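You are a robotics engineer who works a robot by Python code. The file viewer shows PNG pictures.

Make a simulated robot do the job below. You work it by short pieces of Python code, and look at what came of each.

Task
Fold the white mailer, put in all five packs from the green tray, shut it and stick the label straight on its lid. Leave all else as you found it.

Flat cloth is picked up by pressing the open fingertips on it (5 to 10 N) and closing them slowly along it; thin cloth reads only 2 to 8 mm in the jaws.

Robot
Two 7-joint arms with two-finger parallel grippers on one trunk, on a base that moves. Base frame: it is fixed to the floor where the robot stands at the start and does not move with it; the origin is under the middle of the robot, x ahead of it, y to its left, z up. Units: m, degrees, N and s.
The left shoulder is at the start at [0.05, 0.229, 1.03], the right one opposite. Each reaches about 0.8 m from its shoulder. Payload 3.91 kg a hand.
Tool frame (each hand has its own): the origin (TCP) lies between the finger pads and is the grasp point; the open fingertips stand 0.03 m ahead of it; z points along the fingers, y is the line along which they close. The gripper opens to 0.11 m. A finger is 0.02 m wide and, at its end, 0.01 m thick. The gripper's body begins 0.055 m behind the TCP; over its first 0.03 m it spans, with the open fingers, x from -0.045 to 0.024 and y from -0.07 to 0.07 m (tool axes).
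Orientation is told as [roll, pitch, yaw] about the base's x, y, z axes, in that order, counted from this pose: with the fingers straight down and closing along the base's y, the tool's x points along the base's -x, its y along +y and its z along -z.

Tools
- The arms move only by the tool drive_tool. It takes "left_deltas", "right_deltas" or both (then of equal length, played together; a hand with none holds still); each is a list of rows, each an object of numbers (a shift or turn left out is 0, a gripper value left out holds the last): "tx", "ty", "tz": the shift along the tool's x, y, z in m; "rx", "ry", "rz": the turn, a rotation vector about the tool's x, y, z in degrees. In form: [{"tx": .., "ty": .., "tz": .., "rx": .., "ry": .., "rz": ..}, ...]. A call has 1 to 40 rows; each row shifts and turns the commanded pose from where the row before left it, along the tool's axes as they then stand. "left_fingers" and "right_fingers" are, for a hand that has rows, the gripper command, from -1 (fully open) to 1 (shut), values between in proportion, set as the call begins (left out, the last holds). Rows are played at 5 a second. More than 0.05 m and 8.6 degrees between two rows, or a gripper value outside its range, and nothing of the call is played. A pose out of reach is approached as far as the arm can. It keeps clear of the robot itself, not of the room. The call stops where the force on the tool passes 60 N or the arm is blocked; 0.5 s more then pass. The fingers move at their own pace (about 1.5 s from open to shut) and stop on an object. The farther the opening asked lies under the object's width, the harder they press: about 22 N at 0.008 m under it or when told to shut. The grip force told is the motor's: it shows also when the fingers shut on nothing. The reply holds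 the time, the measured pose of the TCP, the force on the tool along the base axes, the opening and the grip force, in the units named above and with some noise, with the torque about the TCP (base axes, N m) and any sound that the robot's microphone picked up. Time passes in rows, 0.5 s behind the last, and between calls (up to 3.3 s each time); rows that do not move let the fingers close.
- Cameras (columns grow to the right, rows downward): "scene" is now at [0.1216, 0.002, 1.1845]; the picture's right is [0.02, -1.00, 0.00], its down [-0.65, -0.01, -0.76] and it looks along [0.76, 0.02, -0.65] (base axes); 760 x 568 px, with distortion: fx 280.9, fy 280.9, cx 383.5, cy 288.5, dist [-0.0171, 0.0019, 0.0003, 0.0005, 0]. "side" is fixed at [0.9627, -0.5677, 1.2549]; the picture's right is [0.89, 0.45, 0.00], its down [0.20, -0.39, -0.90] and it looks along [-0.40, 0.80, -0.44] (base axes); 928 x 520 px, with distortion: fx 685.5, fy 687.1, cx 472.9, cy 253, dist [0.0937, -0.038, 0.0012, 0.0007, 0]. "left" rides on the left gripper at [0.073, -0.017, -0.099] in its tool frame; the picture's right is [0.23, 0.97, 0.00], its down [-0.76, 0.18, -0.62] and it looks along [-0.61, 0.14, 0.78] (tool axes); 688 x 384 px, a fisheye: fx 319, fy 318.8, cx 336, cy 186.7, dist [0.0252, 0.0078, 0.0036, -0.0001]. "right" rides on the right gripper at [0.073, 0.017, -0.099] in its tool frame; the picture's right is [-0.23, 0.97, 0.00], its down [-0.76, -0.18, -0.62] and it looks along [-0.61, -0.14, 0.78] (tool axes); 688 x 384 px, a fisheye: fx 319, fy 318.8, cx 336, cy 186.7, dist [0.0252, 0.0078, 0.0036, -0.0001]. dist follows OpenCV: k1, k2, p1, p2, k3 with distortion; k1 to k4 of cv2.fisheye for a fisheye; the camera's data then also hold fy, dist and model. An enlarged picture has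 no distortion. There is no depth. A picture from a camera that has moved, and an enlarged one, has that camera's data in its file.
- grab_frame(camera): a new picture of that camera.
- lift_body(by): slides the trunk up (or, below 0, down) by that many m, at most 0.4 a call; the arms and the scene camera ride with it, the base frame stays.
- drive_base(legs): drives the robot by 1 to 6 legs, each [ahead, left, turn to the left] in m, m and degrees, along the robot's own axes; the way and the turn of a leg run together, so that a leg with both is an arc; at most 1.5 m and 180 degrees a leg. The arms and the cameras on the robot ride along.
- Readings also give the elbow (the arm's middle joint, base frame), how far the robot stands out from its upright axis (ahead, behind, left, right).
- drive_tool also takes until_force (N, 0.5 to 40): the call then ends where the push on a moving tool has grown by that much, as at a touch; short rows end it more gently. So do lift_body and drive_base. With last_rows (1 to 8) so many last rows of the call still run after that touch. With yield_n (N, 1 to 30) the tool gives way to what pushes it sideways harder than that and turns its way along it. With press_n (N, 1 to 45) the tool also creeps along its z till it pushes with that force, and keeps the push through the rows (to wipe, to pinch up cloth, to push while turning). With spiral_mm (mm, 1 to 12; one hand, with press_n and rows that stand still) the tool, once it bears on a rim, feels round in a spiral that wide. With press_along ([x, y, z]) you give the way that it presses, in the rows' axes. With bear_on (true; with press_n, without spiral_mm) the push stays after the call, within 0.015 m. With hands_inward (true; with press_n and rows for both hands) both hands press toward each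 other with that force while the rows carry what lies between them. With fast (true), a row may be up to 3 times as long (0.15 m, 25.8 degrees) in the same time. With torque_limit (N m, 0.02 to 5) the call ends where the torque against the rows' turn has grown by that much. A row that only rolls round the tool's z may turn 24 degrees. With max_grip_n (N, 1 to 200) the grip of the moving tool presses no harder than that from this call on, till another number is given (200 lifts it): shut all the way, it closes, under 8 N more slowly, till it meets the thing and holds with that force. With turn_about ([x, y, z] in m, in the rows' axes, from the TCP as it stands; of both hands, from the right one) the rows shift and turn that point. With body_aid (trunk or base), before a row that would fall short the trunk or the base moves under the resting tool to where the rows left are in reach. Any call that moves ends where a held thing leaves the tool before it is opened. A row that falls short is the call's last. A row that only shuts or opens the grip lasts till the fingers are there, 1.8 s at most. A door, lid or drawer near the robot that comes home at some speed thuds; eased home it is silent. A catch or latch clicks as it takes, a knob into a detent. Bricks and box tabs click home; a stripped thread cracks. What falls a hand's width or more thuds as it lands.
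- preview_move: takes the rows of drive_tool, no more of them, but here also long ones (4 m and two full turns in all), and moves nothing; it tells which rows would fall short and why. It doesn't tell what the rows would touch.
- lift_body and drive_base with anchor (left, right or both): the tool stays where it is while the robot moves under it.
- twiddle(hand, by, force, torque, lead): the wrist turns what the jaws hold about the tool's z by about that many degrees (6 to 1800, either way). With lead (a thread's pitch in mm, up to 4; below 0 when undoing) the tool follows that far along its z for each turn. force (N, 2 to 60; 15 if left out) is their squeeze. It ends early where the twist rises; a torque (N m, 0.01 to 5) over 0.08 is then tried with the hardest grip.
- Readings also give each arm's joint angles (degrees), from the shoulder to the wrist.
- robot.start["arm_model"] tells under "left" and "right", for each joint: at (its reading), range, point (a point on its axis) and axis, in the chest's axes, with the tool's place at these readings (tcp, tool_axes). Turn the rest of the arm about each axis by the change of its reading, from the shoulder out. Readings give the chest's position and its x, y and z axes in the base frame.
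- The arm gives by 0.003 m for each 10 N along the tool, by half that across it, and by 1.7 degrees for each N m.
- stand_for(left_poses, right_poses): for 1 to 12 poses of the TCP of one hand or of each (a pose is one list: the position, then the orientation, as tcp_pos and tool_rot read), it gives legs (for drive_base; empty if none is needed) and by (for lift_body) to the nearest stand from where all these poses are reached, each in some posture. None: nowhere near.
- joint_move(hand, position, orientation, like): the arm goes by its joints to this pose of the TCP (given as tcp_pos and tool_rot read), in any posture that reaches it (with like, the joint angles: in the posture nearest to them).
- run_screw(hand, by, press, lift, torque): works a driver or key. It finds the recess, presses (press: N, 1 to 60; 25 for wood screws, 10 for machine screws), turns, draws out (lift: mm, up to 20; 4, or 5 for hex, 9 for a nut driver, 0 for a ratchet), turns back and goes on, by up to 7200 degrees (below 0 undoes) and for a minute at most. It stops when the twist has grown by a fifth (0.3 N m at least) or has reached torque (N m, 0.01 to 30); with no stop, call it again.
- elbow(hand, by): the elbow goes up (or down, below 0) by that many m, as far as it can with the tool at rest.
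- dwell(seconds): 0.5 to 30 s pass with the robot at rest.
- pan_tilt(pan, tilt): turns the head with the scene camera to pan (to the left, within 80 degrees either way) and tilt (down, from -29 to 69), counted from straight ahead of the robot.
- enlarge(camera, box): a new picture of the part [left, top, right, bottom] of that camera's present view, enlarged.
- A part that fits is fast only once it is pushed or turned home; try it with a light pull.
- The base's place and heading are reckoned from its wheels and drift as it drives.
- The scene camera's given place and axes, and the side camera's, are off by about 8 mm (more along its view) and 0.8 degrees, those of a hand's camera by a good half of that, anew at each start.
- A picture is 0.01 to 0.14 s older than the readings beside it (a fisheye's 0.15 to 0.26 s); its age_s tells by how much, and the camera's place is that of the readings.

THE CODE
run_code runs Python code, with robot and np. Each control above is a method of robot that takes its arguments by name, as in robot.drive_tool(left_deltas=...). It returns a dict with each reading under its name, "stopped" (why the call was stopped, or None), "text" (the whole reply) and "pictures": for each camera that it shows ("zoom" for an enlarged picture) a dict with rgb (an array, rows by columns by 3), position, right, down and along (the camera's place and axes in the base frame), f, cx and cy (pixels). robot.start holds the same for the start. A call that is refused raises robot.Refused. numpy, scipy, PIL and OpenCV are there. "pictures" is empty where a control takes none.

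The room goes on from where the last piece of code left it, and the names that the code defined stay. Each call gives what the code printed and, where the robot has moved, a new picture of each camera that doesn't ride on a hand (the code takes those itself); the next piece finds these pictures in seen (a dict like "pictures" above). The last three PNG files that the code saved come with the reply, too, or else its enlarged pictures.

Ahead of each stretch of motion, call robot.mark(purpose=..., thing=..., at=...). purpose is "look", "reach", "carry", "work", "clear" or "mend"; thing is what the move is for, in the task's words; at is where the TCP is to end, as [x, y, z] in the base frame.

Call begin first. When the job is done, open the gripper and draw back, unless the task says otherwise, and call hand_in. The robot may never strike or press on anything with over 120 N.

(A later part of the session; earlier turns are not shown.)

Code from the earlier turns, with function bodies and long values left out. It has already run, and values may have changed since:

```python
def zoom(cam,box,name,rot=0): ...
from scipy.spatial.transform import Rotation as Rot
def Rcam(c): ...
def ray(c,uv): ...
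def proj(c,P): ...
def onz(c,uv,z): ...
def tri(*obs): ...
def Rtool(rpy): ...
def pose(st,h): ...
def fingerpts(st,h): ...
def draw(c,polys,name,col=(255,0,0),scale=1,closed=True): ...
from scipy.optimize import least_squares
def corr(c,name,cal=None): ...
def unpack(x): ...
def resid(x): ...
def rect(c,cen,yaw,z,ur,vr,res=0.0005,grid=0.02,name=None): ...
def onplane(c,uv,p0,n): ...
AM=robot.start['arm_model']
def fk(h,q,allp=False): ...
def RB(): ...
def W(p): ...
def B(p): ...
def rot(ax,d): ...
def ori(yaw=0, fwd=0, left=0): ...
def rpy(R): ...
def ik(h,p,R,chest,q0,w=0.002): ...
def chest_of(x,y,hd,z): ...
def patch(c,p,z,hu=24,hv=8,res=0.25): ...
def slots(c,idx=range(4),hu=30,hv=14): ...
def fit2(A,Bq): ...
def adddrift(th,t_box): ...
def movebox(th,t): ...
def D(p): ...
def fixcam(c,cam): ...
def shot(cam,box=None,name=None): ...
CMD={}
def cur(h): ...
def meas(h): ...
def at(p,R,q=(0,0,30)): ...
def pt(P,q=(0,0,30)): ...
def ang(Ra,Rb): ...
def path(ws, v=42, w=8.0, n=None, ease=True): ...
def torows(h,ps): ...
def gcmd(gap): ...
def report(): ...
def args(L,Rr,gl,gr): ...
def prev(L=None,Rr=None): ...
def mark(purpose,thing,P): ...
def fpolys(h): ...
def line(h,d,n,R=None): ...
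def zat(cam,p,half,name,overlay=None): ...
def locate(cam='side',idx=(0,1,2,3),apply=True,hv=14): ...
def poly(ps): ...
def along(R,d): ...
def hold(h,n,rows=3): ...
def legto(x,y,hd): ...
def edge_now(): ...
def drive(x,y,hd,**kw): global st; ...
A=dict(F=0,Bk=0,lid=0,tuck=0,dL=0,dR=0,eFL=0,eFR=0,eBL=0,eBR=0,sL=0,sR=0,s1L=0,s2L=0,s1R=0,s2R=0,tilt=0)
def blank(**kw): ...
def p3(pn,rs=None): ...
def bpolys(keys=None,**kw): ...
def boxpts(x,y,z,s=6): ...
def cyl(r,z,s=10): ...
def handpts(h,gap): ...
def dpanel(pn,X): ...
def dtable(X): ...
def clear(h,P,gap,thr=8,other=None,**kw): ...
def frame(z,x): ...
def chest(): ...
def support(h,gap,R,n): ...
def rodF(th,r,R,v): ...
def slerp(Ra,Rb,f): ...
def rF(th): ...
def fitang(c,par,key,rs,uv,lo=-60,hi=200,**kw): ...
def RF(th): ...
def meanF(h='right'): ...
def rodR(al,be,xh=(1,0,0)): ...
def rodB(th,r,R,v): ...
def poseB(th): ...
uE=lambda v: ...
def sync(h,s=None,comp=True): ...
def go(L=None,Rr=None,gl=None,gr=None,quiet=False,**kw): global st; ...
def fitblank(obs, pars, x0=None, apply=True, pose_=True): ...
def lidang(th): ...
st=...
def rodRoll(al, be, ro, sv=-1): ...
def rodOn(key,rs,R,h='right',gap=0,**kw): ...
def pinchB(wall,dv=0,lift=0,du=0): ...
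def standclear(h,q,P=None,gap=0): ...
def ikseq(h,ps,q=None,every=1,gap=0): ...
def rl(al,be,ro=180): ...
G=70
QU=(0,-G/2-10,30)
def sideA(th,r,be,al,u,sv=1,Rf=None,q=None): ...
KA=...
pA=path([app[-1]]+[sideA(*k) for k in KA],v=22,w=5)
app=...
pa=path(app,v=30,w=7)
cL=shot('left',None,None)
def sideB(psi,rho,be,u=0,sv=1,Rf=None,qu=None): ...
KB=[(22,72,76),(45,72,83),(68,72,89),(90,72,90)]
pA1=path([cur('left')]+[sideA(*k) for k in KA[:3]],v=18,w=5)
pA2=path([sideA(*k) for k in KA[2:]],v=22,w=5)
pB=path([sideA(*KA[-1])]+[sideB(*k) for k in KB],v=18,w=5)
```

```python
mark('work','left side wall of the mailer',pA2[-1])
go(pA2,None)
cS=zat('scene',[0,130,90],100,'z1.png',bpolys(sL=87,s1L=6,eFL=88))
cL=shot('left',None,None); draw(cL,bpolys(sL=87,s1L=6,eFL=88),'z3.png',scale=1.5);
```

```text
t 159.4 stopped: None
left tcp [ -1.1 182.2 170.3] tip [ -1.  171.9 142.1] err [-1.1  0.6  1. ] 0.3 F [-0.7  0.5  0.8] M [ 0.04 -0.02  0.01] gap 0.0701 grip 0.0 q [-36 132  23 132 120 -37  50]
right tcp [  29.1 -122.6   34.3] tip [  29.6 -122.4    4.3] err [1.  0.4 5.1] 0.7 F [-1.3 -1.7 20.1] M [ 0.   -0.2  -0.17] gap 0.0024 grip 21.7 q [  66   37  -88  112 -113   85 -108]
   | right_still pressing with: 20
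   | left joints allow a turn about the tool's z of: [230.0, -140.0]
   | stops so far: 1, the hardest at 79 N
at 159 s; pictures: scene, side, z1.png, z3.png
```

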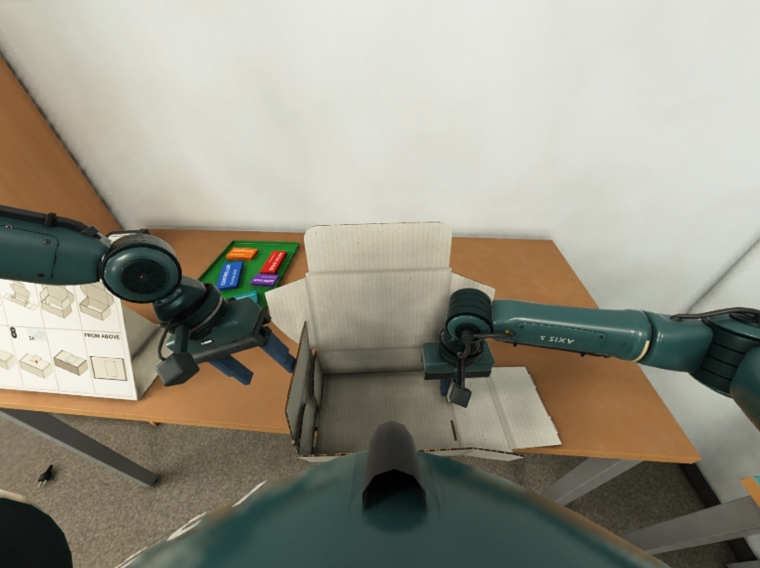

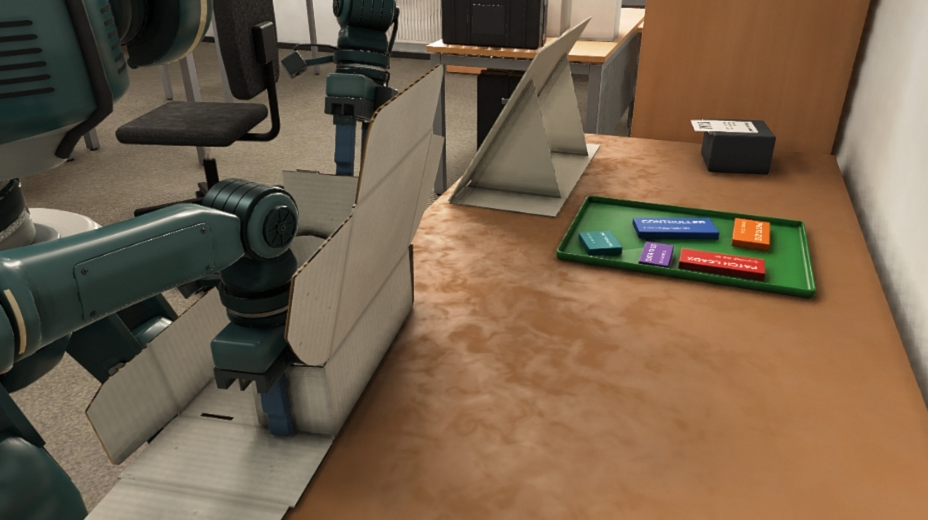

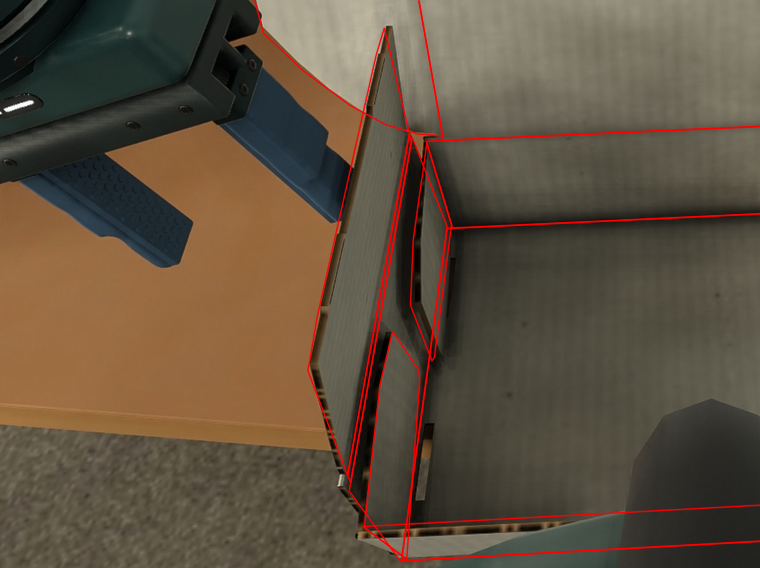

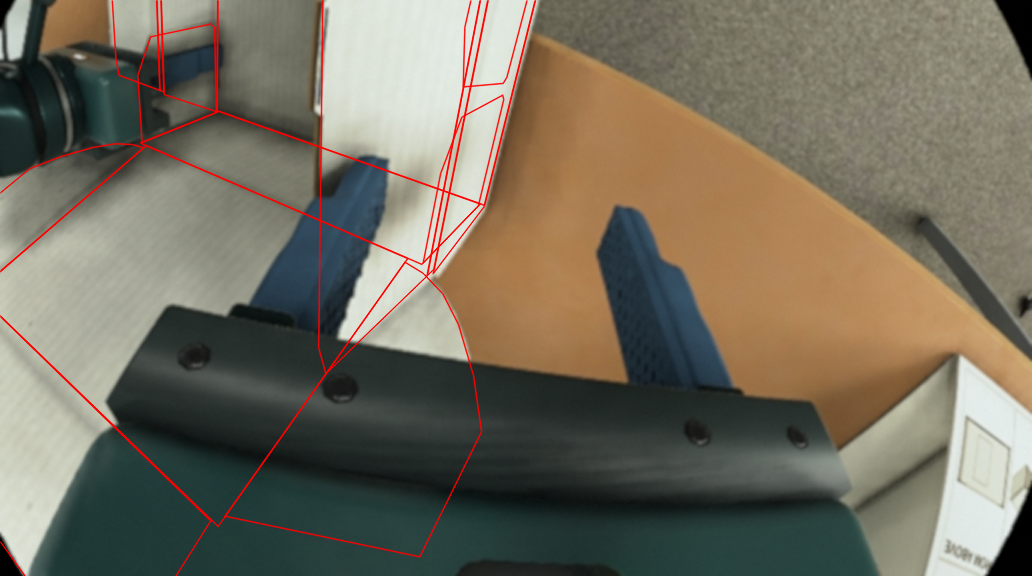

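```python
A['F']=79; A['eFL']=88
pB=path([cur('left')]+[sideB(*k) for k in KB],v=14,w=4)
for k in KB: print(k,clear('left',sideB(*k),G,sL=90,s1L=k[0]*0.6,s2L=k[0]*0.4,other=(meas('right'),3)))
mark('work','left inner wall of the mailer',pB[-1])
go(pB,None)
kw=dict(sL=90,s1L=60,s2L=30)
cS=zat('scene',[0,100,70],100,'z1.png',bpolys(**kw))
cD=zat('side',[-20,100,70],110,'z2.png',bpolys(**kw))
cL=shot('left',None,None); draw(cL,bpolys(**kw),'z3.png',scale=1.5);
```

```text
(22, 72, 76) ['f-/inL 0']
(45, 72, 83) ['f-/inL 0']
(68, 72, 89) ['f-/inL 0']
(90, 72, 90) ['f-/inL 0', 'f+/sL 4', 'f+/stL 4']
t 161.5 stopped: None
left tcp [  0.7 105.5 141.4] tip [  0.7 104.8 111.4] err [ 0.7  8.5 24.9] 1.4 F [-0.9  1.8  1.9] M [-0.03  0.03  0.02] gap 0.07 grip 0.1 q [-66 147  58 125  97 -62  88]
right tcp [  29.1 -122.6   34.3] tip [  29.6 -122.5    4.3] err [1.  0.4 5.1] 0.6 F [-1.  -1.3 19.6] M [-0.07 -0.23 -0.15] gap 0.0024 grip 21.7 q [  66   37  -88  111 -113   85 -108]
   | left hand out of reach, approached as far as the arm can: row 8 (row 8: joint 1, 2 at its end (1 is at the shoulder); short by 0.007 m and 1.0 degrees)
   | right_still pressing with: 20
   | left joints allow a turn about the tool's z of: [260.0, -80.0]
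   | stops so far: 1, the hardest at 79 N
at 161 s; pictures: scene, side, z1.png, z2.png, z3.png
```

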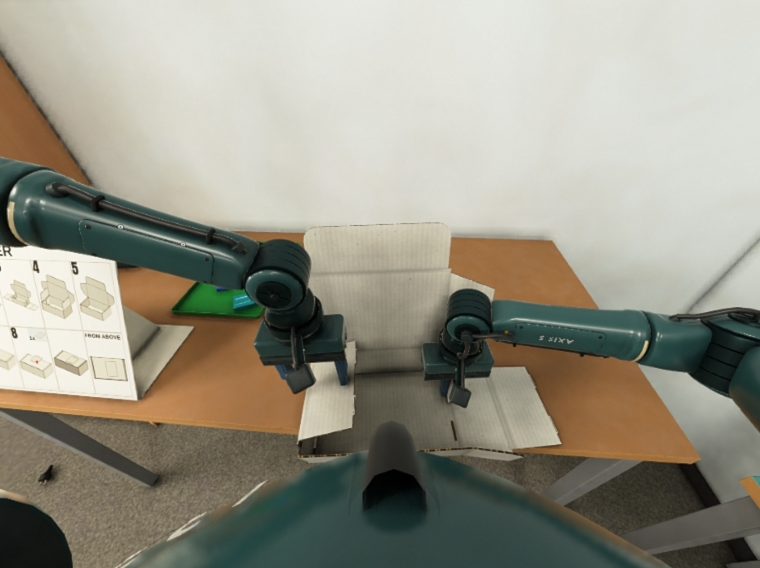

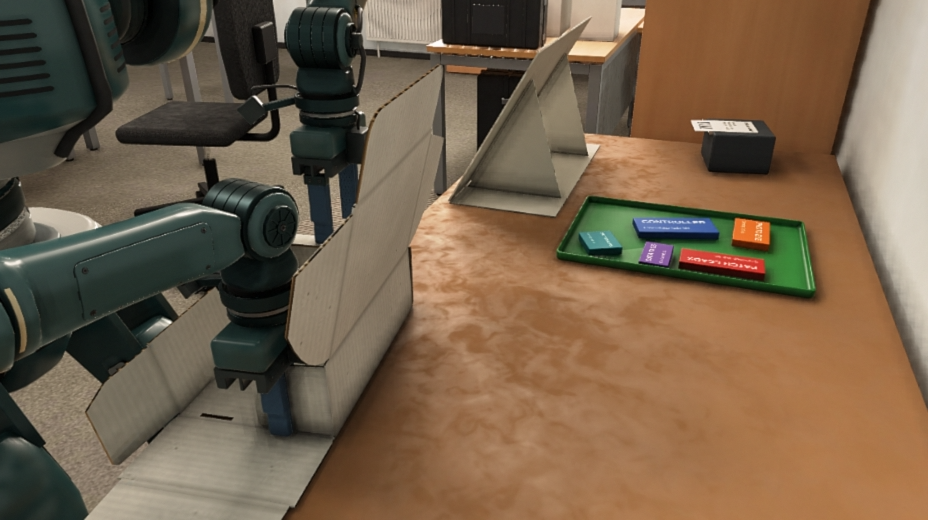

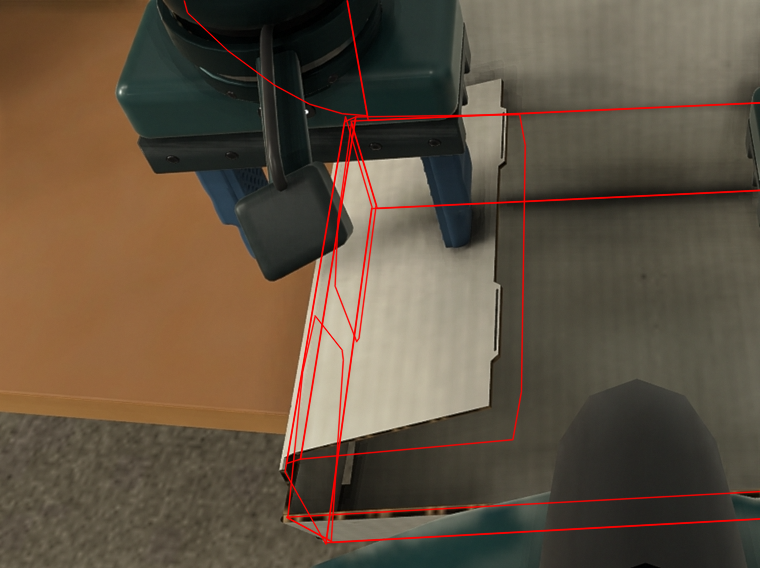

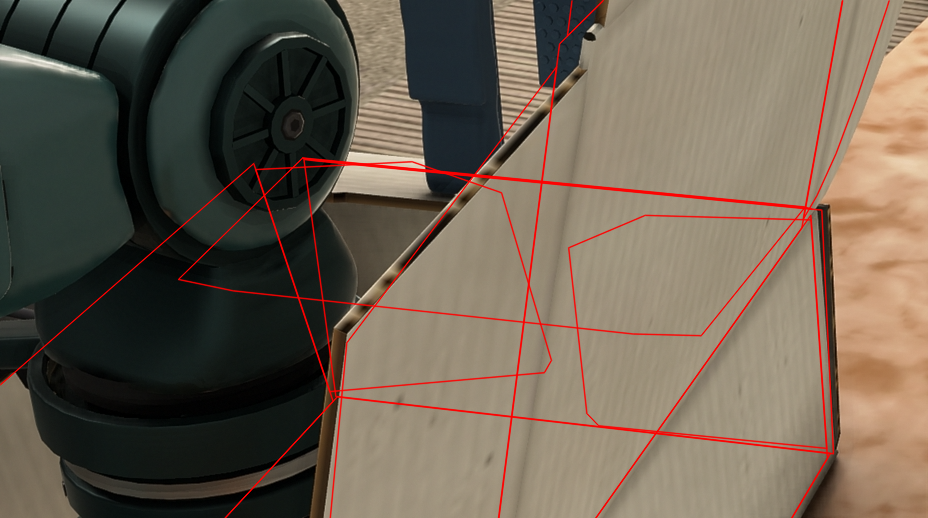

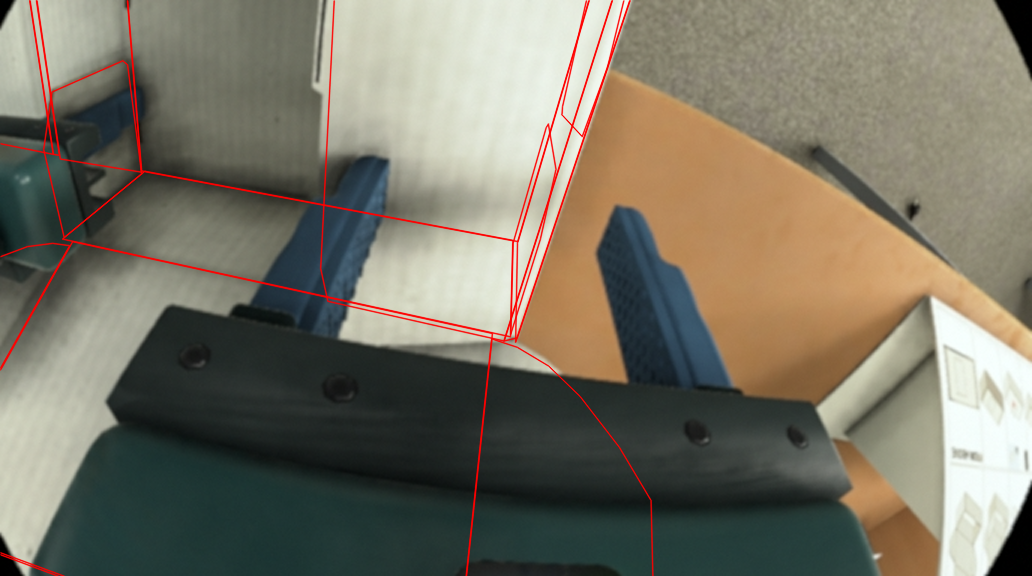

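```python
def selfmotion(h,P,q0=None,steps=140,ds=4.0,sign=1,show=6):
    cp,cR=chest(); pl=cR.T@(W(P[0])-cp); Rl=cR.T@(RB()@P[1]); rg=np.array(AM[h]['range'])
    q=np.array(st[h+'_joint angles'] if q0 is None else q0,float)
    def f(q): t,Rt=fk(h,q); return np.r_[(t-pl),0.2*Rot.from_matrix(Rt@Rl.T).as_rotvec()]
    def J(q): return np.array([(f(q+e*0.01)-f(q-e*0.01))/0.02 for e in np.eye(7)]).T
    nprev=None; out=[]
    for i in range(steps):
        for _ in range(6): q=q-np.linalg.pinv(J(q))@f(q)
        n=np.linalg.svd(J(q))[2][-1]
        if nprev is None: n=n*np.sign(n[1])*sign
        elif n@nprev<0: n=-n
        nprev=n; el=fk(h,q,True)[2][3]@cR.T+cp; mg=np.minimum(q-rg[:,0],rg[:,1]-q).min(); out.append((q.copy(),el,mg))
        if show and i%show==0: print(np.round(q).astype(int),'elbow',np.round(el,3),'box',np.round(B(el)),'margin',round(mg),'stand',round(standclear(h,q)) if h=='left' else '')
        q=q+n*ds
    return out
Pend=at([0,124,18],rl(0,90))
print('now'); o=selfmotion('left',meas('left'),sign=-1,steps=90)
print('end'); o2=selfmotion('left',Pend,sign=-1,steps=90)
```

```text
now
[-66 147  58 125  97 -62  88] elbow [0.381 0.296 1.261] box [-31. 380. 461.] margin 0 stand 244
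[-79 142  72 125  91 -74  88] elbow [0.379 0.318 1.204] box [-27. 401. 404.] margin -13 stand 204
[-93 140  87 125  86 -86  88] elbow [0.375 0.325 1.148] box [-29. 409. 348.] margin -27 stand 177
[-107  140  102  125   80  -97   87] elbow [0.369 0.321 1.092] box [-36. 406. 293.] margin -41 stand 158
[-120  144  116  125   74 -108   84] elbow [0.361 0.304 1.037] box [-48. 392. 237.] margin -54 stand 149
[-132  151  129  125   66 -120   80] elbow [0.351 0.273 0.984] box [-66. 364. 184.] margin -66 stand 154
[-142  159  140  125   56 -131   72] elbow [0.34  0.229 0.939] box [-87. 324. 139.] margin -76 stand 177
[-149  168  148  125   43 -139   61] elbow [0.329 0.179 0.909] box [-110.  279.  109.] margin -83 stand 214
[-153  177  154  125   27 -145   48] elbow [0.32  0.133 0.892] box [-131.  236.   92.] margin -87 stand 255
[-156  184  159  125   11 -148   33] elbow [0.313 0.091 0.885] box [-148.  198.   85.] margin -90 stand 294
[-159  192  163  125   -6 -148   18] elbow [0.306 0.052 0.885] box [-164.  161.   85.] margin -93 stand 332
[-161  199  167  125  -22 -146    4] elbow [0.3   0.011 0.891] box [-180.  123.   92.] margin -95 stand 343
[-163  208  171  125  -38 -142  -10] elbow [ 0.294 -0.034  0.907] box [-197.   81.  107.] margin -97 stand 343
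[-165  220  176  125  -53 -133  -22] elbow [ 0.289 -0.084  0.936] box [-215.   34.  136.] margin -99 stand 343
[-165  233  184  125  -64 -122  -31] elbow [ 0.285 -0.133  0.983] box [-231.  -12.  183.] margin -99 stand 343
end
[-76 149  48 122  82 -55  92] elbow [0.403 0.29  1.213] box [-11. 368. 414.] margin -10 stand 205
[-88 142  62 122  77 -67  89] elbow [0.385 0.317 1.159] box [-22. 398. 360.] margin -22 stand 178
[-102  139   78  122   72  -78   86] elbow [0.365 0.328 1.107] box [-38. 414. 307.] margin -36 stand 164
[-115  138   93  122   67  -88   82] elbow [0.345 0.327 1.057] box [-58. 418. 257.] margin -49 stand 157
[-129  140  108  122   61  -98   78] elbow [0.324 0.315 1.008] box [-81. 412. 208.] margin -63 stand 157
[-142  144  123  122   53 -107   71] elbow [0.303 0.291 0.961] box [-108.  394.  161.] margin -76 stand 165
[-152  152  135  122   44 -116   63] elbow [0.281 0.253 0.919] box [-138.  363.  119.] margin -86 stand 185
[-161  161  146  122   32 -124   52] elbow [0.262 0.206 0.886] box [-169.  321.   86.] margin -95 stand 219
[-167  171  154  122   18 -129   39] elbow [0.248 0.153 0.866] box [-196.  274.   66.] margin -101 stand 263
[-171  180  160  122    4 -131   25] elbow [0.238 0.099 0.857] box [-219.  224.   58.] margin -105 stand 306
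[-174  191  166  122  -11 -130   11] elbow [0.232 0.044 0.86 ] box [-238.  172.   60.] margin -108 stand 317
[-176  201  172  122  -26 -126   -3] elbow [ 0.231 -0.011  0.875] box [-253.  119.   75.] margin -110 stand 317
[-177  214  179  122  -39 -120  -16] elbow [ 0.236 -0.067  0.903] box [-262.   63.  104.] margin -111 stand 317
[-176  227  187  122  -51 -110  -26] elbow [ 0.247 -0.118  0.947] box [-264.   12.  147.] margin -110 stand 317
[-171  239  199  122  -60  -99  -34] elbow [ 0.264 -0.154  1.   ] box [-257.  -28.  200.] margin -105 stand 317
at 161 s; pictures: none, as the robot has not moved
```

```python
def bestmargin(h,P,dz=0,q0=None,dxy=(0,0)):
    cp,cR=chest(); cp=cp+[0,0,dz]+cR@np.array([dxy[0],dxy[1],0]); pl=cR.T@(W(P[0])-cp); Rl=cR.T@(RB()@P[1]); rg=np.array(AM[h]['range'])
    q=np.array(st[h+'_joint angles'] if q0 is None else q0,float)
    def f(q): t,Rt=fk(h,q); return np.r_[(t-pl),0.2*Rot.from_matrix(Rt@Rl.T).as_rotvec()]
    def g(q):
        m=np.minimum(q-rg[:,0],rg[:,1]-q); return np.r_[f(q)*1000,0.5*np.exp(-m/12)]
    s=least_squares(g,q,x_scale=30,max_nfev=200); q=s.x
    return round(np.minimum(q-rg[:,0],rg[:,1]-q).min()),np.round(q).astype(int),round(np.linalg.norm(f(q))*1000,1)
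for dz in (0,-0.05,-0.1,-0.15):
    for fw in (0,15,30):
        R=rot('v',-fw)@rl(0,90)
        print(dz,fw,[bestmargin('left',at(p,R),dz) for p in ([0,97,45],[0,124,18])])
    print('  right',bestmargin('right',meas('right'),dz))
```

```text
0 0 [(-7, array([-72, 154,  50, 121,  89, -55,  93]), np.float64(0.0)), (-6, array([-72, 153,  43, 122,  84, -49,  93]), np.float64(0.0))]
0 15 [(-9, array([-73, 156,  50, 131,  63, -61, 116]), np.float64(0.0)), (-7, array([-73, 154,  42, 131,  56, -56, 119]), np.float64(0.0))]
0 30 [(-13, array([-78, 160,  48, 138,  42, -76, 134]), np.float64(0.1)), (-13, array([-79, 159,  39, 137,  34, -72, 138]), np.float64(0.1))]
  right (32, array([  80,   35, -104,  112, -107,   74, -103]), np.float64(0.0))
-0.05 0 [(-4, array([-67, 151,  56, 124,  96, -61,  90]), np.float64(0.0)), (-2, array([-66, 149,  48, 125,  92, -55,  89]), np.float64(0.0))]
-0.05 15 [(-5, array([-68, 152,  56, 134,  73, -65, 111]), np.float64(0.0)), (-3, array([-67, 150,  48, 135,  66, -60, 112]), np.float64(0.0))]
-0.05 30 [(-9, array([-72, 156,  55, 142,  51, -77, 129]), np.float64(0.0)), (-7, array([-72, 154,  45, 143,  43, -73, 132]), np.float64(0.0))]
  right (29, array([  89,   36, -106,  115,  -99,   75, -102]), np.float64(0.0))
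-0.1 0 [(-1, array([-62, 148,  61, 125, 103, -67,  87]), np.float64(0.0)), (2, array([-61, 145,  54, 127,  99, -62,  85]), np.float64(0.0))]
-0.1 15 [(-1, array([-62, 148,  63, 135,  83, -69, 105]), np.float64(0.0)), (2, array([-61, 145,  54, 138,  77, -64, 106]), np.float64(0.0))]
-0.1 30 [(-5, array([-66, 152,  63, 144,  63, -79, 123]), np.float64(0.0)), (-2, array([-66, 149,  53, 146,  54, -75, 125]), np.float64(0.0))]
  right (27, array([  98,   36, -107,  117,  -90,   76, -103]), np.float64(0.0))
-0.15 0 [(1, array([-58, 146,  67, 123, 110, -73,  84]), np.float64(0.0)), (5, array([-57, 142,  60, 127, 107, -69,  82]), np.float64(0.0))]
-0.15 15 [(1, array([-58, 146,  69, 134,  93, -73, 100]), np.float64(0.0)), (5, array([-56, 142,  61, 138,  88, -68,  99]), np.float64(0.0))]
-0.15 30 [(-2, array([-60, 149,  71, 144,  75, -80, 116]), np.float64(0.0)), (-3, array([-59, 145,  61, 147,  67, -76, 118]), np.float64(0.0))]
  right (27, array([ 108,   36, -107,  117,  -81,   77, -105]), np.float64(0.0))
at 161 s; pictures: none, as the robot has not moved
```

```python
sync('left')
ret=[cur('left'),at([0,78,141],rl(0,82),QU),at([0,125,156],rl(0,71),QU),at([-5,175,152],rl(0,62),QU),at([-10,222,140],rl(0,56),QU)]
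pr=path(ret,v=35,w=7); qa=ikseq('left',pr,gap=G); prev(pr)
def jsim(h,qa,qb,gap,n=11,**kw):
    cp,cR=chest()
    for f in np.linspace(0,1,n):
        q=np.array(qa)*(1-f)+np.array(qb)*f; t,Rt,pts=fk(h,q,True); P=(B(cR@t+cp),RB().T@cR@Rt)
        print(round(f,1),'tip',np.round(pt(P)),'elbow',np.round(B(cR@pts[3]+cp)),'stand',round(standclear(h,q,P,gap)) if h=='left' else '',clear(h,P,gap,thr=25,**kw))
qb,e=ik('left',W(pr[-1][0]),RB()@pr[-1][1],chest(),np.array([60,70,-65,128,105,-65,45.])); print(np.round(qb),e)
jsim('left',qa,qb,G,sL=50,s1L=30,s2L=8)
print([bestmargin('left',at(p,rl(0,90)),0,q0=qb) for p in ([0,97,85],[0,97,45],[0,124,18])])
```

```text
0 [-64 142  58 127  99 -62  84] 0.0 stand 246
1 [-63 131  58 130 100 -60  77] 0.0 stand 243
2 [-63 119  57 131 101 -59  66] 0.0 stand 233
3 [-63 108  56 131 104 -59  55] 0.0 stand 213
4 [-65  99  55 129 107 -59  43] 0.0 stand 182
5 [-66  92  54 126 111 -60  32] 0.0 stand 155
6 [-66  89  53 124 113 -61  27] 0.0 stand 144
least to the stand 144
preview: every row is in reach
[ 56.  91. -69. 124. 113. -60.  26.] 2.1220413907140557e-05
0.0 tip [-10. 259. 115.] elbow [-256.  545.  354.] stand 144 []
0.1 tip [-10. 258. 115.] elbow [-255.  545.  353.] stand 145 []
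0.2 tip [-10. 257. 115.] elbow [-254.  545.  354.] stand 145 []
0.3 tip [-10. 256. 115.] elbow [-253.  545.  354.] stand 145 []
0.4 tip [-10. 255. 115.] elbow [-252.  545.  355.] stand 145 []
0.5 tip [-10. 256. 115.] elbow [-252.  545.  355.] stand 145 []
0.6 tip [-10. 256. 115.] elbow [-252.  545.  356.] stand 145 []
0.7 tip [-10. 257. 115.] elbow [-252.  545.  357.] stand 145 []
0.8 tip [-10. 258. 115.] elbow [-253.  545.  357.] stand 145 []
0.9 tip [-10. 259. 115.] elbow [-254.  545.  358.] stand 144 []
1.0 tip [-10. 259. 115.] elbow [-255.  545.  358.] stand 144 []
[(21, array([  95,   36, -107,  123,   86,  -76,   91]), np.float64(0.0)), (23, array([  87,   36, -106,  121,   78,  -76,   91]), np.float64(0.0)), (22, array([  81,   41, -106,  122,   73,  -76,   87]), np.float64(0.0))]
at 161 s; pictures: scene, side
```

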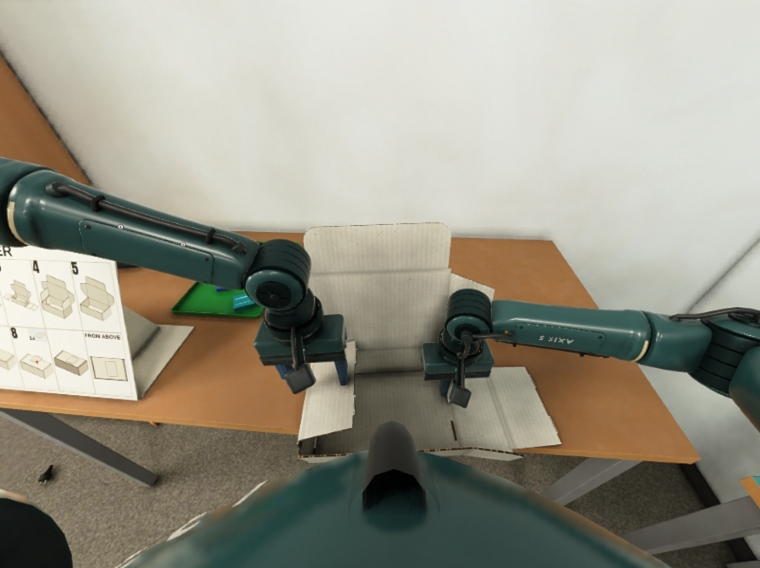

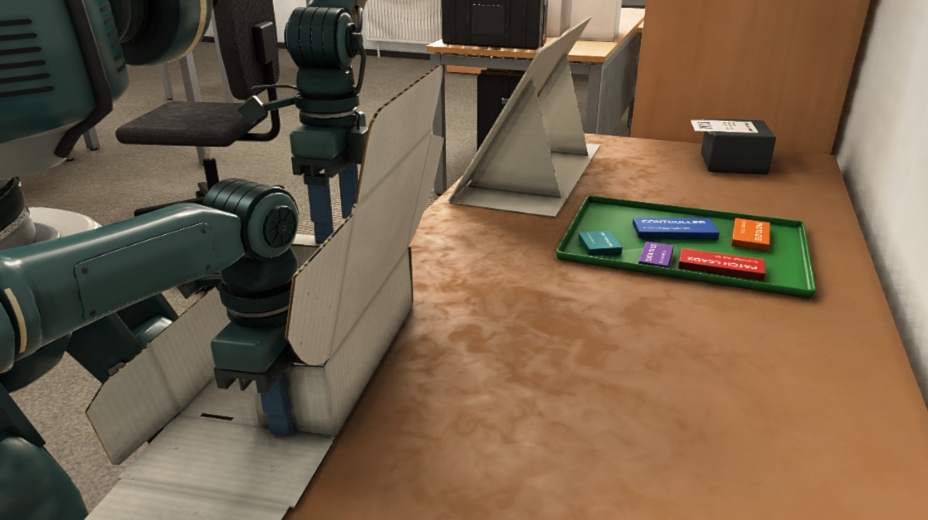

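```python
mark('mend','left arm posture for the inner wall',pr[-1])
go(pr,None)
qa=np.array(st['left_joint angles']); 
P=cur('left'); qb,e=ik('left',W(P[0]),RB()@P[1],chest(),np.array([75,80,-85,124,110,-62,28.])); print(np.round(qb),e)
jsim('left',qa,qb,G,sL=50,s1L=30,s2L=8,n=7)
cS=zat('scene',[0,150,70],100,'z1.png',bpolys(sL=50,s1L=30,s2L=8))
```

```text
t 164.2 stopped: None
left tcp [-10.5 275.7 141.5] tip [-10.5 258.9 116.6] err [-0.5 -0.4  1.8] 0.1 F [ 0.4  0.2 -0.3] M [-0.01 -0.02 -0.03] gap 0.0702 grip 0.0 q [-48  89  35 125 112 -61  27]
right tcp [  29.1 -122.6   34.3] tip [  29.6 -122.5    4.3] err [1.  0.4 5.1] 0.7 F [-0.8 -1.6 20. ] M [-0.11 -0.17 -0.17] gap 0.0024 grip 22.2 q [  66   37  -88  111 -114   85 -108]
   | right_still pressing with: 20
   | left joints allow a turn about the tool's z of: [200.0, -140.0]
   | stops so far: 1, the hardest at 79 N
[ 73.  90. -87. 124. 113. -60.  26.] 5.178156681698564e-06
0.0 tip [-10. 258. 118.] elbow [-255.  546.  356.] stand 146 []
0.2 tip [-10. 256. 117.] elbow [-254.  546.  356.] stand 146 []
0.3 tip [-10. 256. 117.] elbow [-252.  546.  357.] stand 146 []
0.5 tip [-10. 256. 116.] elbow [-252.  546.  358.] stand 146 []
0.7 tip [-10. 257. 116.] elbow [-252.  546.  359.] stand 145 []
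0.8 tip [-10. 258. 115.] elbow [-253.  546.  360.] stand 145 []
1.0 tip [-10. 259. 115.] elbow [-254.  546.  360.] stand 144 []
at 164 s; pictures: scene, side, z1.png
```

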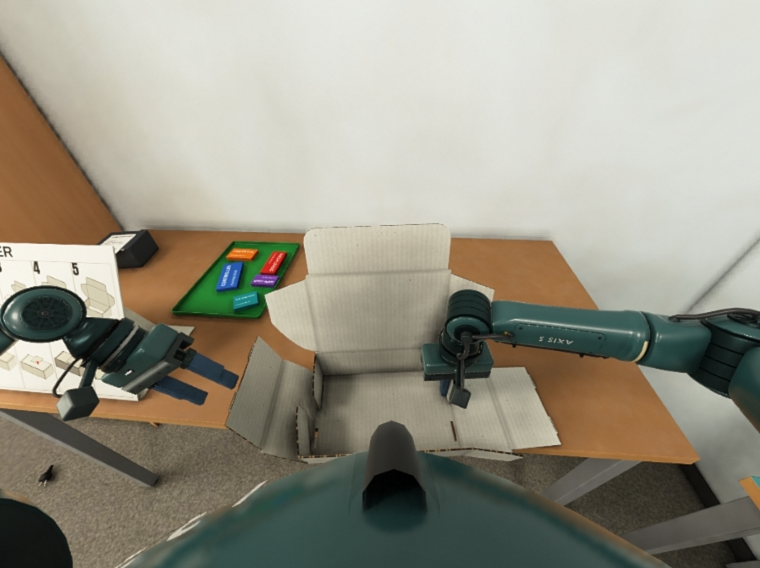

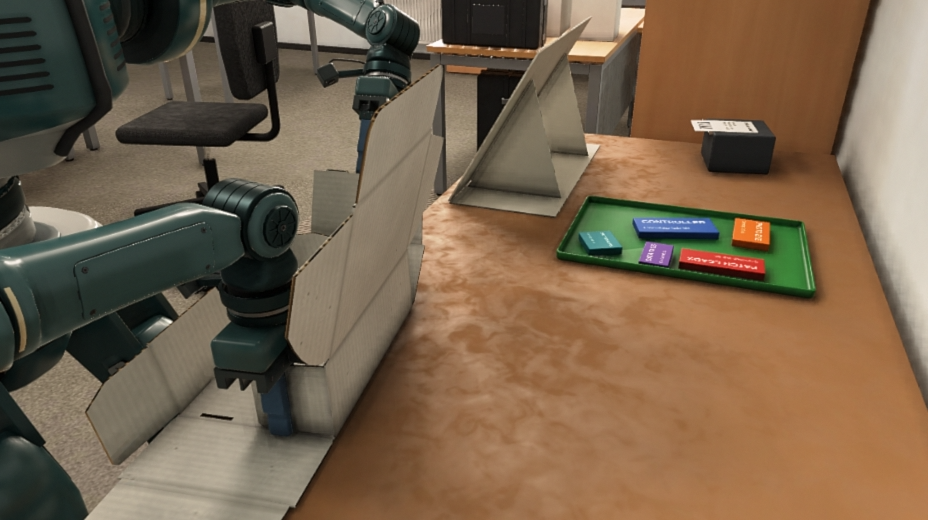

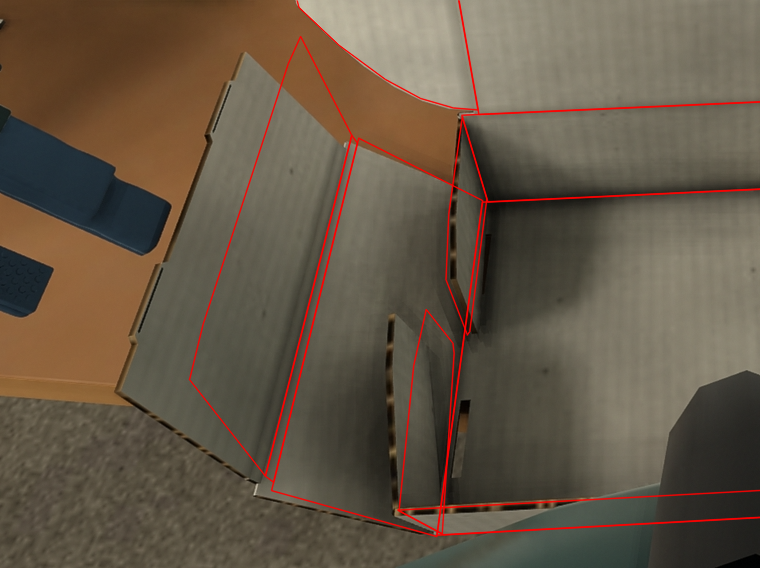

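```python
def jmove(h,P,like):
    global st
    st=robot.joint_move(hand=h,position=[float(x) for x in W(P[0])],orientation=[float(x) for x in rpy(RB()@P[1])],like=[float(x) for x in like])
    CMD[h]=(W(P[0]),RB()@P[1]); report()
print(rpy(RB()@P[1]),st['left_tool_rot'])
```

```text
[-34.       0.      14.4419] [-34.0, -0.1, 14.4]
at 164 s; pictures: none, as the robot has not moved
```

```python
mark('mend','left arm posture for the inner wall',P)
jmove('left',P,qb)
def sideC(d,g,vo=131,u=0,sv=1,Rf=None):
    return at([u,sv*(vo-g/2),84-d],(Rf or rl)(0,90))
wB=[cur('left'),at([-4,175,148],rl(0,63),QU),sideA(*KA[-1])]+[sideB(*k) for k in KB]
pB=path(wB,v=22,w=5); pC1=path([wB[-1],sideC(18,G,132),sideC(38,G,132)],v=12); pC2=path([pC1[-1],sideC(66,10,129)],v=12)
print(len(pB),len(pC1),len(pC2)); prev(pB+pC1+pC2); ikseq('left',pB+pC1+pC2,every=3,gap=G)
```

```text
t 168.2 stopped: None
left tcp [ -9.9 276.4 140.4] tip [ -9.7 259.5 115.6] err [0.1 0.3 0.7] 0.3 F [0.1 0.6 0.6] M [ 0.02 -0.   -0.01] gap 0.0702 grip 0.0 q [-48  89  35 124 112 -60  27]
right tcp [  29.1 -122.6   34.3] tip [  29.6 -122.5    4.3] err [1.  0.4 5.1] 0.7 F [-1.5 -1.7 20.2] M [-0.1  -0.17 -0.14] gap 0.0024 grip 22.0 q [  66   37  -88  111 -114   85 -108]
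   | right_still pressing with: 20
   | stops so far: 1, the hardest at 79 N
11 5 5
preview: every row is in reach
0 [-49  92  35 126 111 -59  30] 0.0 stand 153
3 [-50 113  38 131 108 -51  52] 0.0 stand 211
6 [-52 137  44 130 105 -49  74] 0.0 stand 263
9 [-66 147  55 126  95 -59  88] 12.9 stand 243
12 [-66 147  50 126  92 -53  89] 24.5 stand 239
15 [-66 147  45 127  88 -48  89] 35.8 stand 236
18 [-66 147  41 126  86 -45  89] 33.8 stand 231
20 [-66 147  38 126  84 -43  89] 33.3 stand 228
least to the stand 153
at 168 s; pictures: scene, side
```

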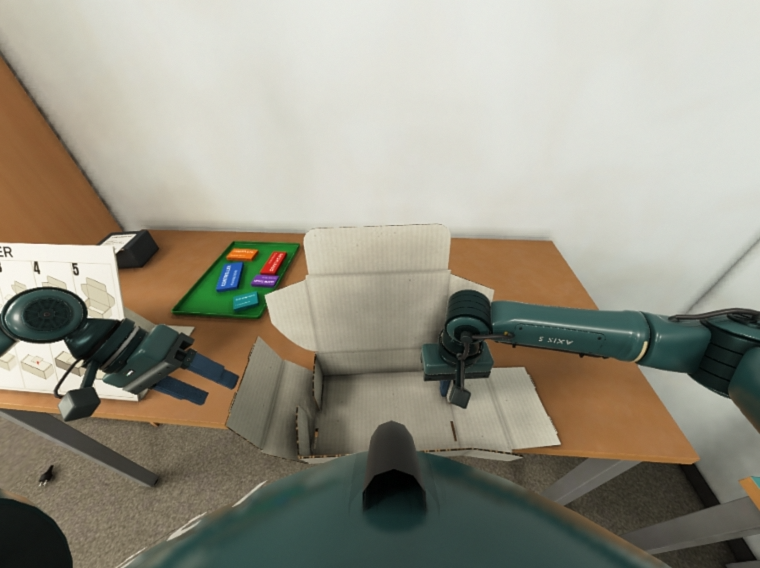

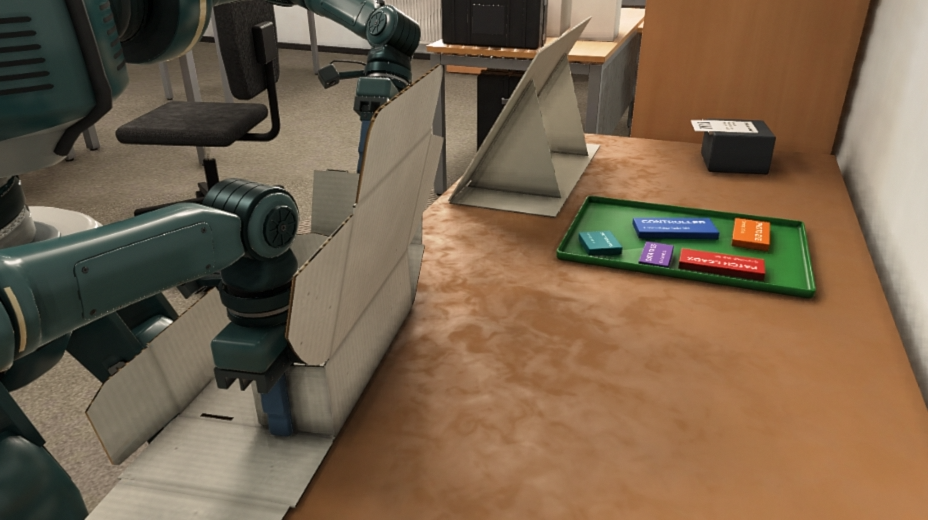

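```python
print(st['text']); print([k for k in st.keys()]); print(qb)
```

```text
t: 168.2
left_tcp_pos: [0.4272, 0.2018, 0.9402]
left_tool_rot: [-34.1, -0.3, 14.4]
left_contact_force: [-0.1, 0.6, 0.6]
left_moment: [0.02, 0.0, -0.01]
left_finger_gap: 0.0702
left_grip_force: 0.0
left_joint angles: [-48.4, 89.2, 35.0, 124.4, 112.4, -60.5, 26.6]
left_elbow: [0.1224, 0.4032, 1.1568]
right_tcp_pos: [0.5644, -0.1748, 0.8341]
right_tool_rot: [0.1, -0.9, 14.3]
right_contact_force: [-1.0, -2.0, 20.2]
right_still pressing with: 20
right_moment: [-0.05, -0.19, -0.14]
right_finger_gap: 0.0024
right_grip_force: 22.0
right_joint angles: [65.5, 36.7, -88.1, 111.2, -113.7, 84.9, -107.6]
right_elbow: [0.5257, -0.4739, 1.057]
trunk travel left (down, up): [-0.381, 0.122]
robot x, y, heading: [0.1625, -0.1407, 11.4]
stands out: [0.429, 0.295, 0.601, 0.456]
chest position: [0.1647, -0.1397, 1.1639]
chest axes: [[0.98, 0.1988, 0.0014], [-0.1988, 0.98, -0.0002], [-0.0014, -0.0001, 1.0]]
head pan, tilt: [0.1, 42.1]
stops so far: 1, the hardest at 79 N
['stopped', 'text', 't', 'left_tcp_pos', 'left_tool_rot', 'left_contact_force', 'left_moment', 'left_finger_gap', 'left_grip_force', 'left_joint angles', 'left_elbow', 'right_tcp_pos', 'right_tool_rot', 'right_contact_force', 'right_still pressing with', 'right_moment', 'right_finger_gap', 'right_grip_force', 'right_joint angles', 'right_elbow', 'trunk travel left (down, up)', 'robot x, y, heading', 'stands out', 'chest position', 'chest axes', 'head pan, tilt', 'stops so far', 'pictures']
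[ 73.0582  90.4624 -86.9915 124.3816 112.9    -60.0111  26.4301]
at 168 s; pictures: none, as the robot has not moved
```

```python
qa=np.array(st['left_joint angles'])
P=at([0,218,135],rl(0,72),QU)
for q0 in ([70,70,-70,128,100,-70,50],[50,70,-50,128,100,-70,50],[90,70,-100,128,100,-70,50]):
    qb,e=ik('left',W(P[0]),RB()@P[1],chest(),np.array(q0,float)); print(np.round(qb),e)
    jsim('left',qa,qb,G,sL=45,s1L=20,s2L=7,n=7)
```

```text
[ 67.  83. -73. 128.  97. -74.  46.] 4.440994414883528e-06
0.0 tip [ -9. 259. 116.] elbow [-255.  546.  357.] stand 144 ['f-/inL 7']
0.2 tip [-10. 262. 116.] elbow [-257.  546.  351.] stand 146 ['f-/inL 10']
0.3 tip [-11. 262. 115.] elbow [-255.  545.  344.] stand 149 ['f-/inL 9']
0.5 tip [-10. 260. 115.] elbow [-248.  544.  339.] stand 153 ['f-/inL 6']
0.7 tip [ -8. 257. 116.] elbow [-238.  543.  336.] stand 157 ['f-/inL 3']
0.8 tip [ -5. 257. 118.] elbow [-226.  541.  339.] stand 161 ['f-/inL 2']
1.0 tip [ -0. 261. 121.] elbow [-215.  539.  346.] stand 163 ['f-/inL 5']
[ 48.  81. -52. 128.  95. -77.  46.] 2.9833792489109977e-06
0.0 tip [ -9. 259. 116.] elbow [-255.  546.  357.] stand 144 ['f-/inL 7']
0.2 tip [-11. 264. 116.] elbow [-258.  546.  350.] stand 146 ['f-/inL 11']
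0.3 tip [-12. 266. 115.] elbow [-257.  546.  342.] stand 148 ['f-/inL 12']
0.5 tip [-11. 265. 115.] elbow [-252.  544.  335.] stand 152 ['f-/inL 11']
0.7 tip [ -9. 262. 116.] elbow [-243.  543.  329.] stand 155 ['f-/inL 8']
0.8 tip [ -5. 260. 118.] elbow [-230.  540.  327.] stand 160 ['f-/inL 6']
1.0 tip [ -0. 261. 121.] elbow [-216.  538.  330.] stand 163 ['f-/inL 5']
[ 92.  83. -99. 128.  98. -71.  46.] 5.456860583278442e-06
0.0 tip [ -9. 259. 116.] elbow [-255.  546.  357.] stand 144 ['f-/inL 7']
0.2 tip [-10. 260. 115.] elbow [-256.  546.  351.] stand 147 ['f-/inL 7']
0.3 tip [-10. 257. 115.] elbow [-252.  545.  344.] stand 150 ['f-/inL 4']
0.5 tip [ -9. 252. 115.] elbow [-244.  544.  340.] stand 155 ['f-/inL 0']
0.7 tip [ -7. 249. 115.] elbow [-232.  542.  341.] stand 159 ['f-/inL 0']
0.8 tip [ -4. 251. 117.] elbow [-221.  540.  349.] stand 163 ['f-/inL 0']
1.0 tip [ -0. 261. 121.] elbow [-213.  539.  363.] stand 163 ['f-/inL 5']
at 168 s; pictures: none, as the robot has not moved
```

```python
qb,e=ik('left',W(P[0]),RB()@P[1],chest(),np.array([70,70,-70,128,100,-70,50.]))
mark('mend','left arm posture for the inner wall',P)
jmove('left',P,qb)
wB=[cur('left'),at([0,172,150],rl(0,72),QU),at([0,129,156.5],rl(0,73),QU)]+[sideB(*k) for k in [(22,72,78),(45,72,84),(68,72,89),(90,72,90)]]
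pB=path(wB,v=22,w=5); pC1=path([wB[-1],sideC(18,G,132),sideC(38,G,132)],v=12); pC2=path([pC1[-1],sideC(66,10,129)],v=12)
ikseq('left',pB+pC1+pC2,every=3,gap=G)
```

```text
t 172.3 stopped: None
left tcp [  0.6 270.4 150.2] tip [  0.6 261.  121.7] err [0.6 0.3 0.6] 0.1 F [ 0.1 -0.5  0.9] M [ 0.02 -0.03  0.02] gap 0.0702 grip 0.0 q [-30 112  14 128 110 -52  40]
right tcp [  29.1 -122.5   34.3] tip [  29.6 -122.4    4.3] err [1.1 0.5 5.1] 0.7 F [-1.5 -1.4 19.7] M [-0.09 -0.17 -0.09] gap 0.0024 grip 22.0 q [  66   37  -88  111 -114   85 -108]
   | right_still pressing with: 20
   | stops so far: 1, the hardest at 79 N
0 [-31 114  16 129 111 -51  42] 0.0 stand 172
3 [-38 127  25 131 114 -44  53] 0.0 stand 223
6 [-43 147  35 130 114 -41  70] 0.0 stand 286
9 [-66 147  55 126  95 -59  88] 12.7 stand 243
12 [-66 147  50 126  92 -53  89] 24.2 stand 239
15 [-66 147  45 127  88 -48  89] 35.4 stand 235
18 [-66 147  41 126  86 -45  89] 33.4 stand 230
20 [-66 147  38 126  84 -43  89] 32.9 stand 228
least to the stand 172
at 172 s; pictures: scene, side
```

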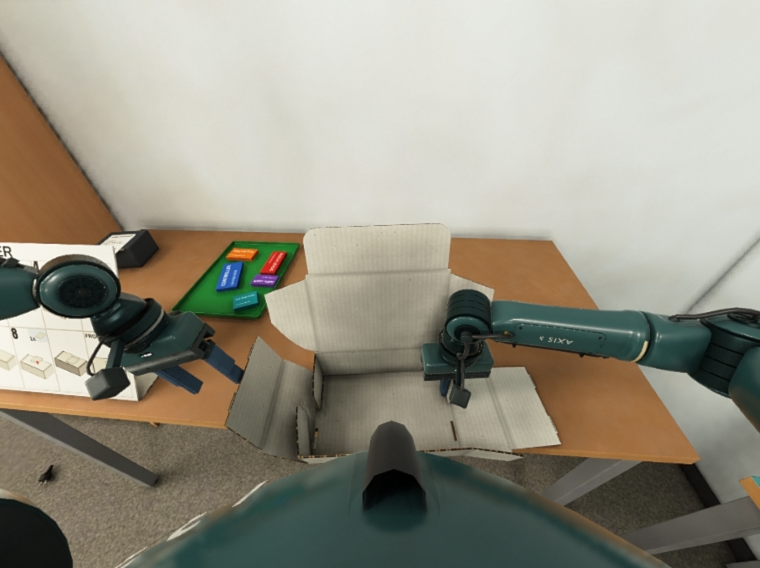

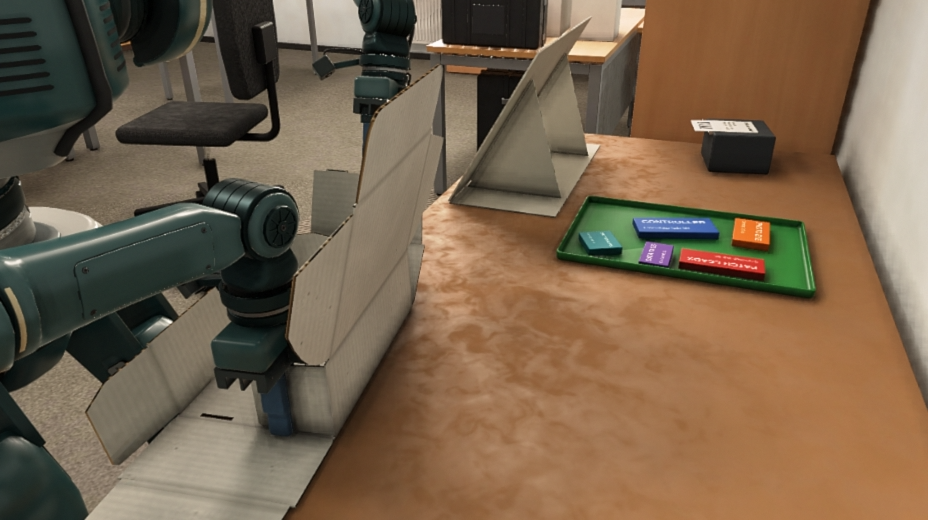

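```python
def prevt(L=None,Rr=None):
    r=robot.preview_move(**args(L,Rr,None,None)); print('preview:',r['text']); return r
r=prevt(pB+pC1+pC2); print(r.keys())
r=prevt([at([-20,60,230],rl(0,90))])
r=prevt([at([-20,150,200],rl(0,90))])
o=selfmotion('left',meas('left'),sign=-1,steps=100,show=5)
```

```text
preview: left hand would fall short: row 10, 11, 13, 14, 15 (row 10: joint 1, 2 at its end (1 is at the shoulder); short by 0.017 m and 1.0 degrees; another posture of the arm reaches the last pose; with body_aid the robot looks for a place from which the rows are in reach)
dict_keys(['stopped', 'text', 'left hand would fall short', 'pictures'])
preview: left hand would fall short: row 1 (row 1: joint 1, 2 at its end (1 is at the shoulder); short by 0.014 m and 1.0 degrees; another posture of the arm reaches the last pose; with body_aid the robot looks for a place from which the rows are in reach)
preview: every row is in reach
[-30 112  14 128 110 -52  40] elbow [0.187 0.39  1.258] box [-196.  519.  458.] margin 16 stand 177
[-39 104  27 128 105 -60  43] elbow [0.175 0.4   1.219] box [-204.  531.  419.] margin 16 stand 177
[-51 100  41 128 102 -64  44] elbow [0.17  0.404 1.195] box [-208.  536.  395.] margin 15 stand 177
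[-64  99  55 128 100 -67  45] elbow [0.168 0.405 1.18 ] box [-211.  538.  380.] margin 2 stand 177
[-78  98  70 128  99 -70  45] elbow [0.166 0.405 1.169] box [-212.  539.  369.] margin -12 stand 177
[-91  97  84 128  98 -71  46] elbow [0.165 0.405 1.16 ] box [-213.  539.  360.] margin -25 stand 177
[-105   97   99  128   97  -73   46] elbow [0.164 0.405 1.151] box [-214.  539.  351.] margin -39 stand 177
[-119   98  113  128   96  -75   46] elbow [0.163 0.404 1.142] box [-215.  539.  342.] margin -53 stand 177
[-132   99  128  128   95  -77   46] elbow [0.162 0.403 1.13 ] box [-216.  538.  330.] margin -66 stand 177
[-145  101  142  128   94  -81   47] elbow [0.161 0.401 1.113] box [-218.  536.  314.] margin -79 stand 177
[-157  106  156  128   91  -86   47] elbow [0.161 0.396 1.086] box [-219.  530.  286.] margin -91 stand 177
[-165  114  169  128   87  -95   47] elbow [0.165 0.38  1.042] box [-219.  515.  242.] margin -99 stand 177
[-168  126  177  128   81 -107   45] elbow [0.177 0.352 0.989] box [-215.  484.  189.] margin -102 stand 177
[-167  138  184  128   74 -120   43] elbow [0.196 0.312 0.943] box [-206.  441.  143.] margin -101 stand 177
[-166  150  189  128   66 -131   37] elbow [0.22  0.266 0.909] box [-194.  390.  110.] margin -100 stand 177
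[-163  160  194  128   55 -141   30] elbow [0.247 0.221 0.89 ] box [-180.  340.   90.] margin -97 stand 177
[-161  169  198  128   43 -148   20] elbow [0.27  0.182 0.883] box [-167.  296.   83.] margin -95 stand 177
[-159  176  201  128   30 -152    8] elbow [0.29  0.15  0.883] box [-156.  261.   83.] margin -93 stand 177
[-156  181  204  128   16 -154   -5] elbow [0.307 0.125 0.887] box [-146.  232.   87.] margin -90 stand 177
[-154  186  207  128    2 -155  -17] elbow [0.322 0.102 0.893] box [-137.  206.   93.] margin -88 stand 177
at 172 s; pictures: scene, side
```

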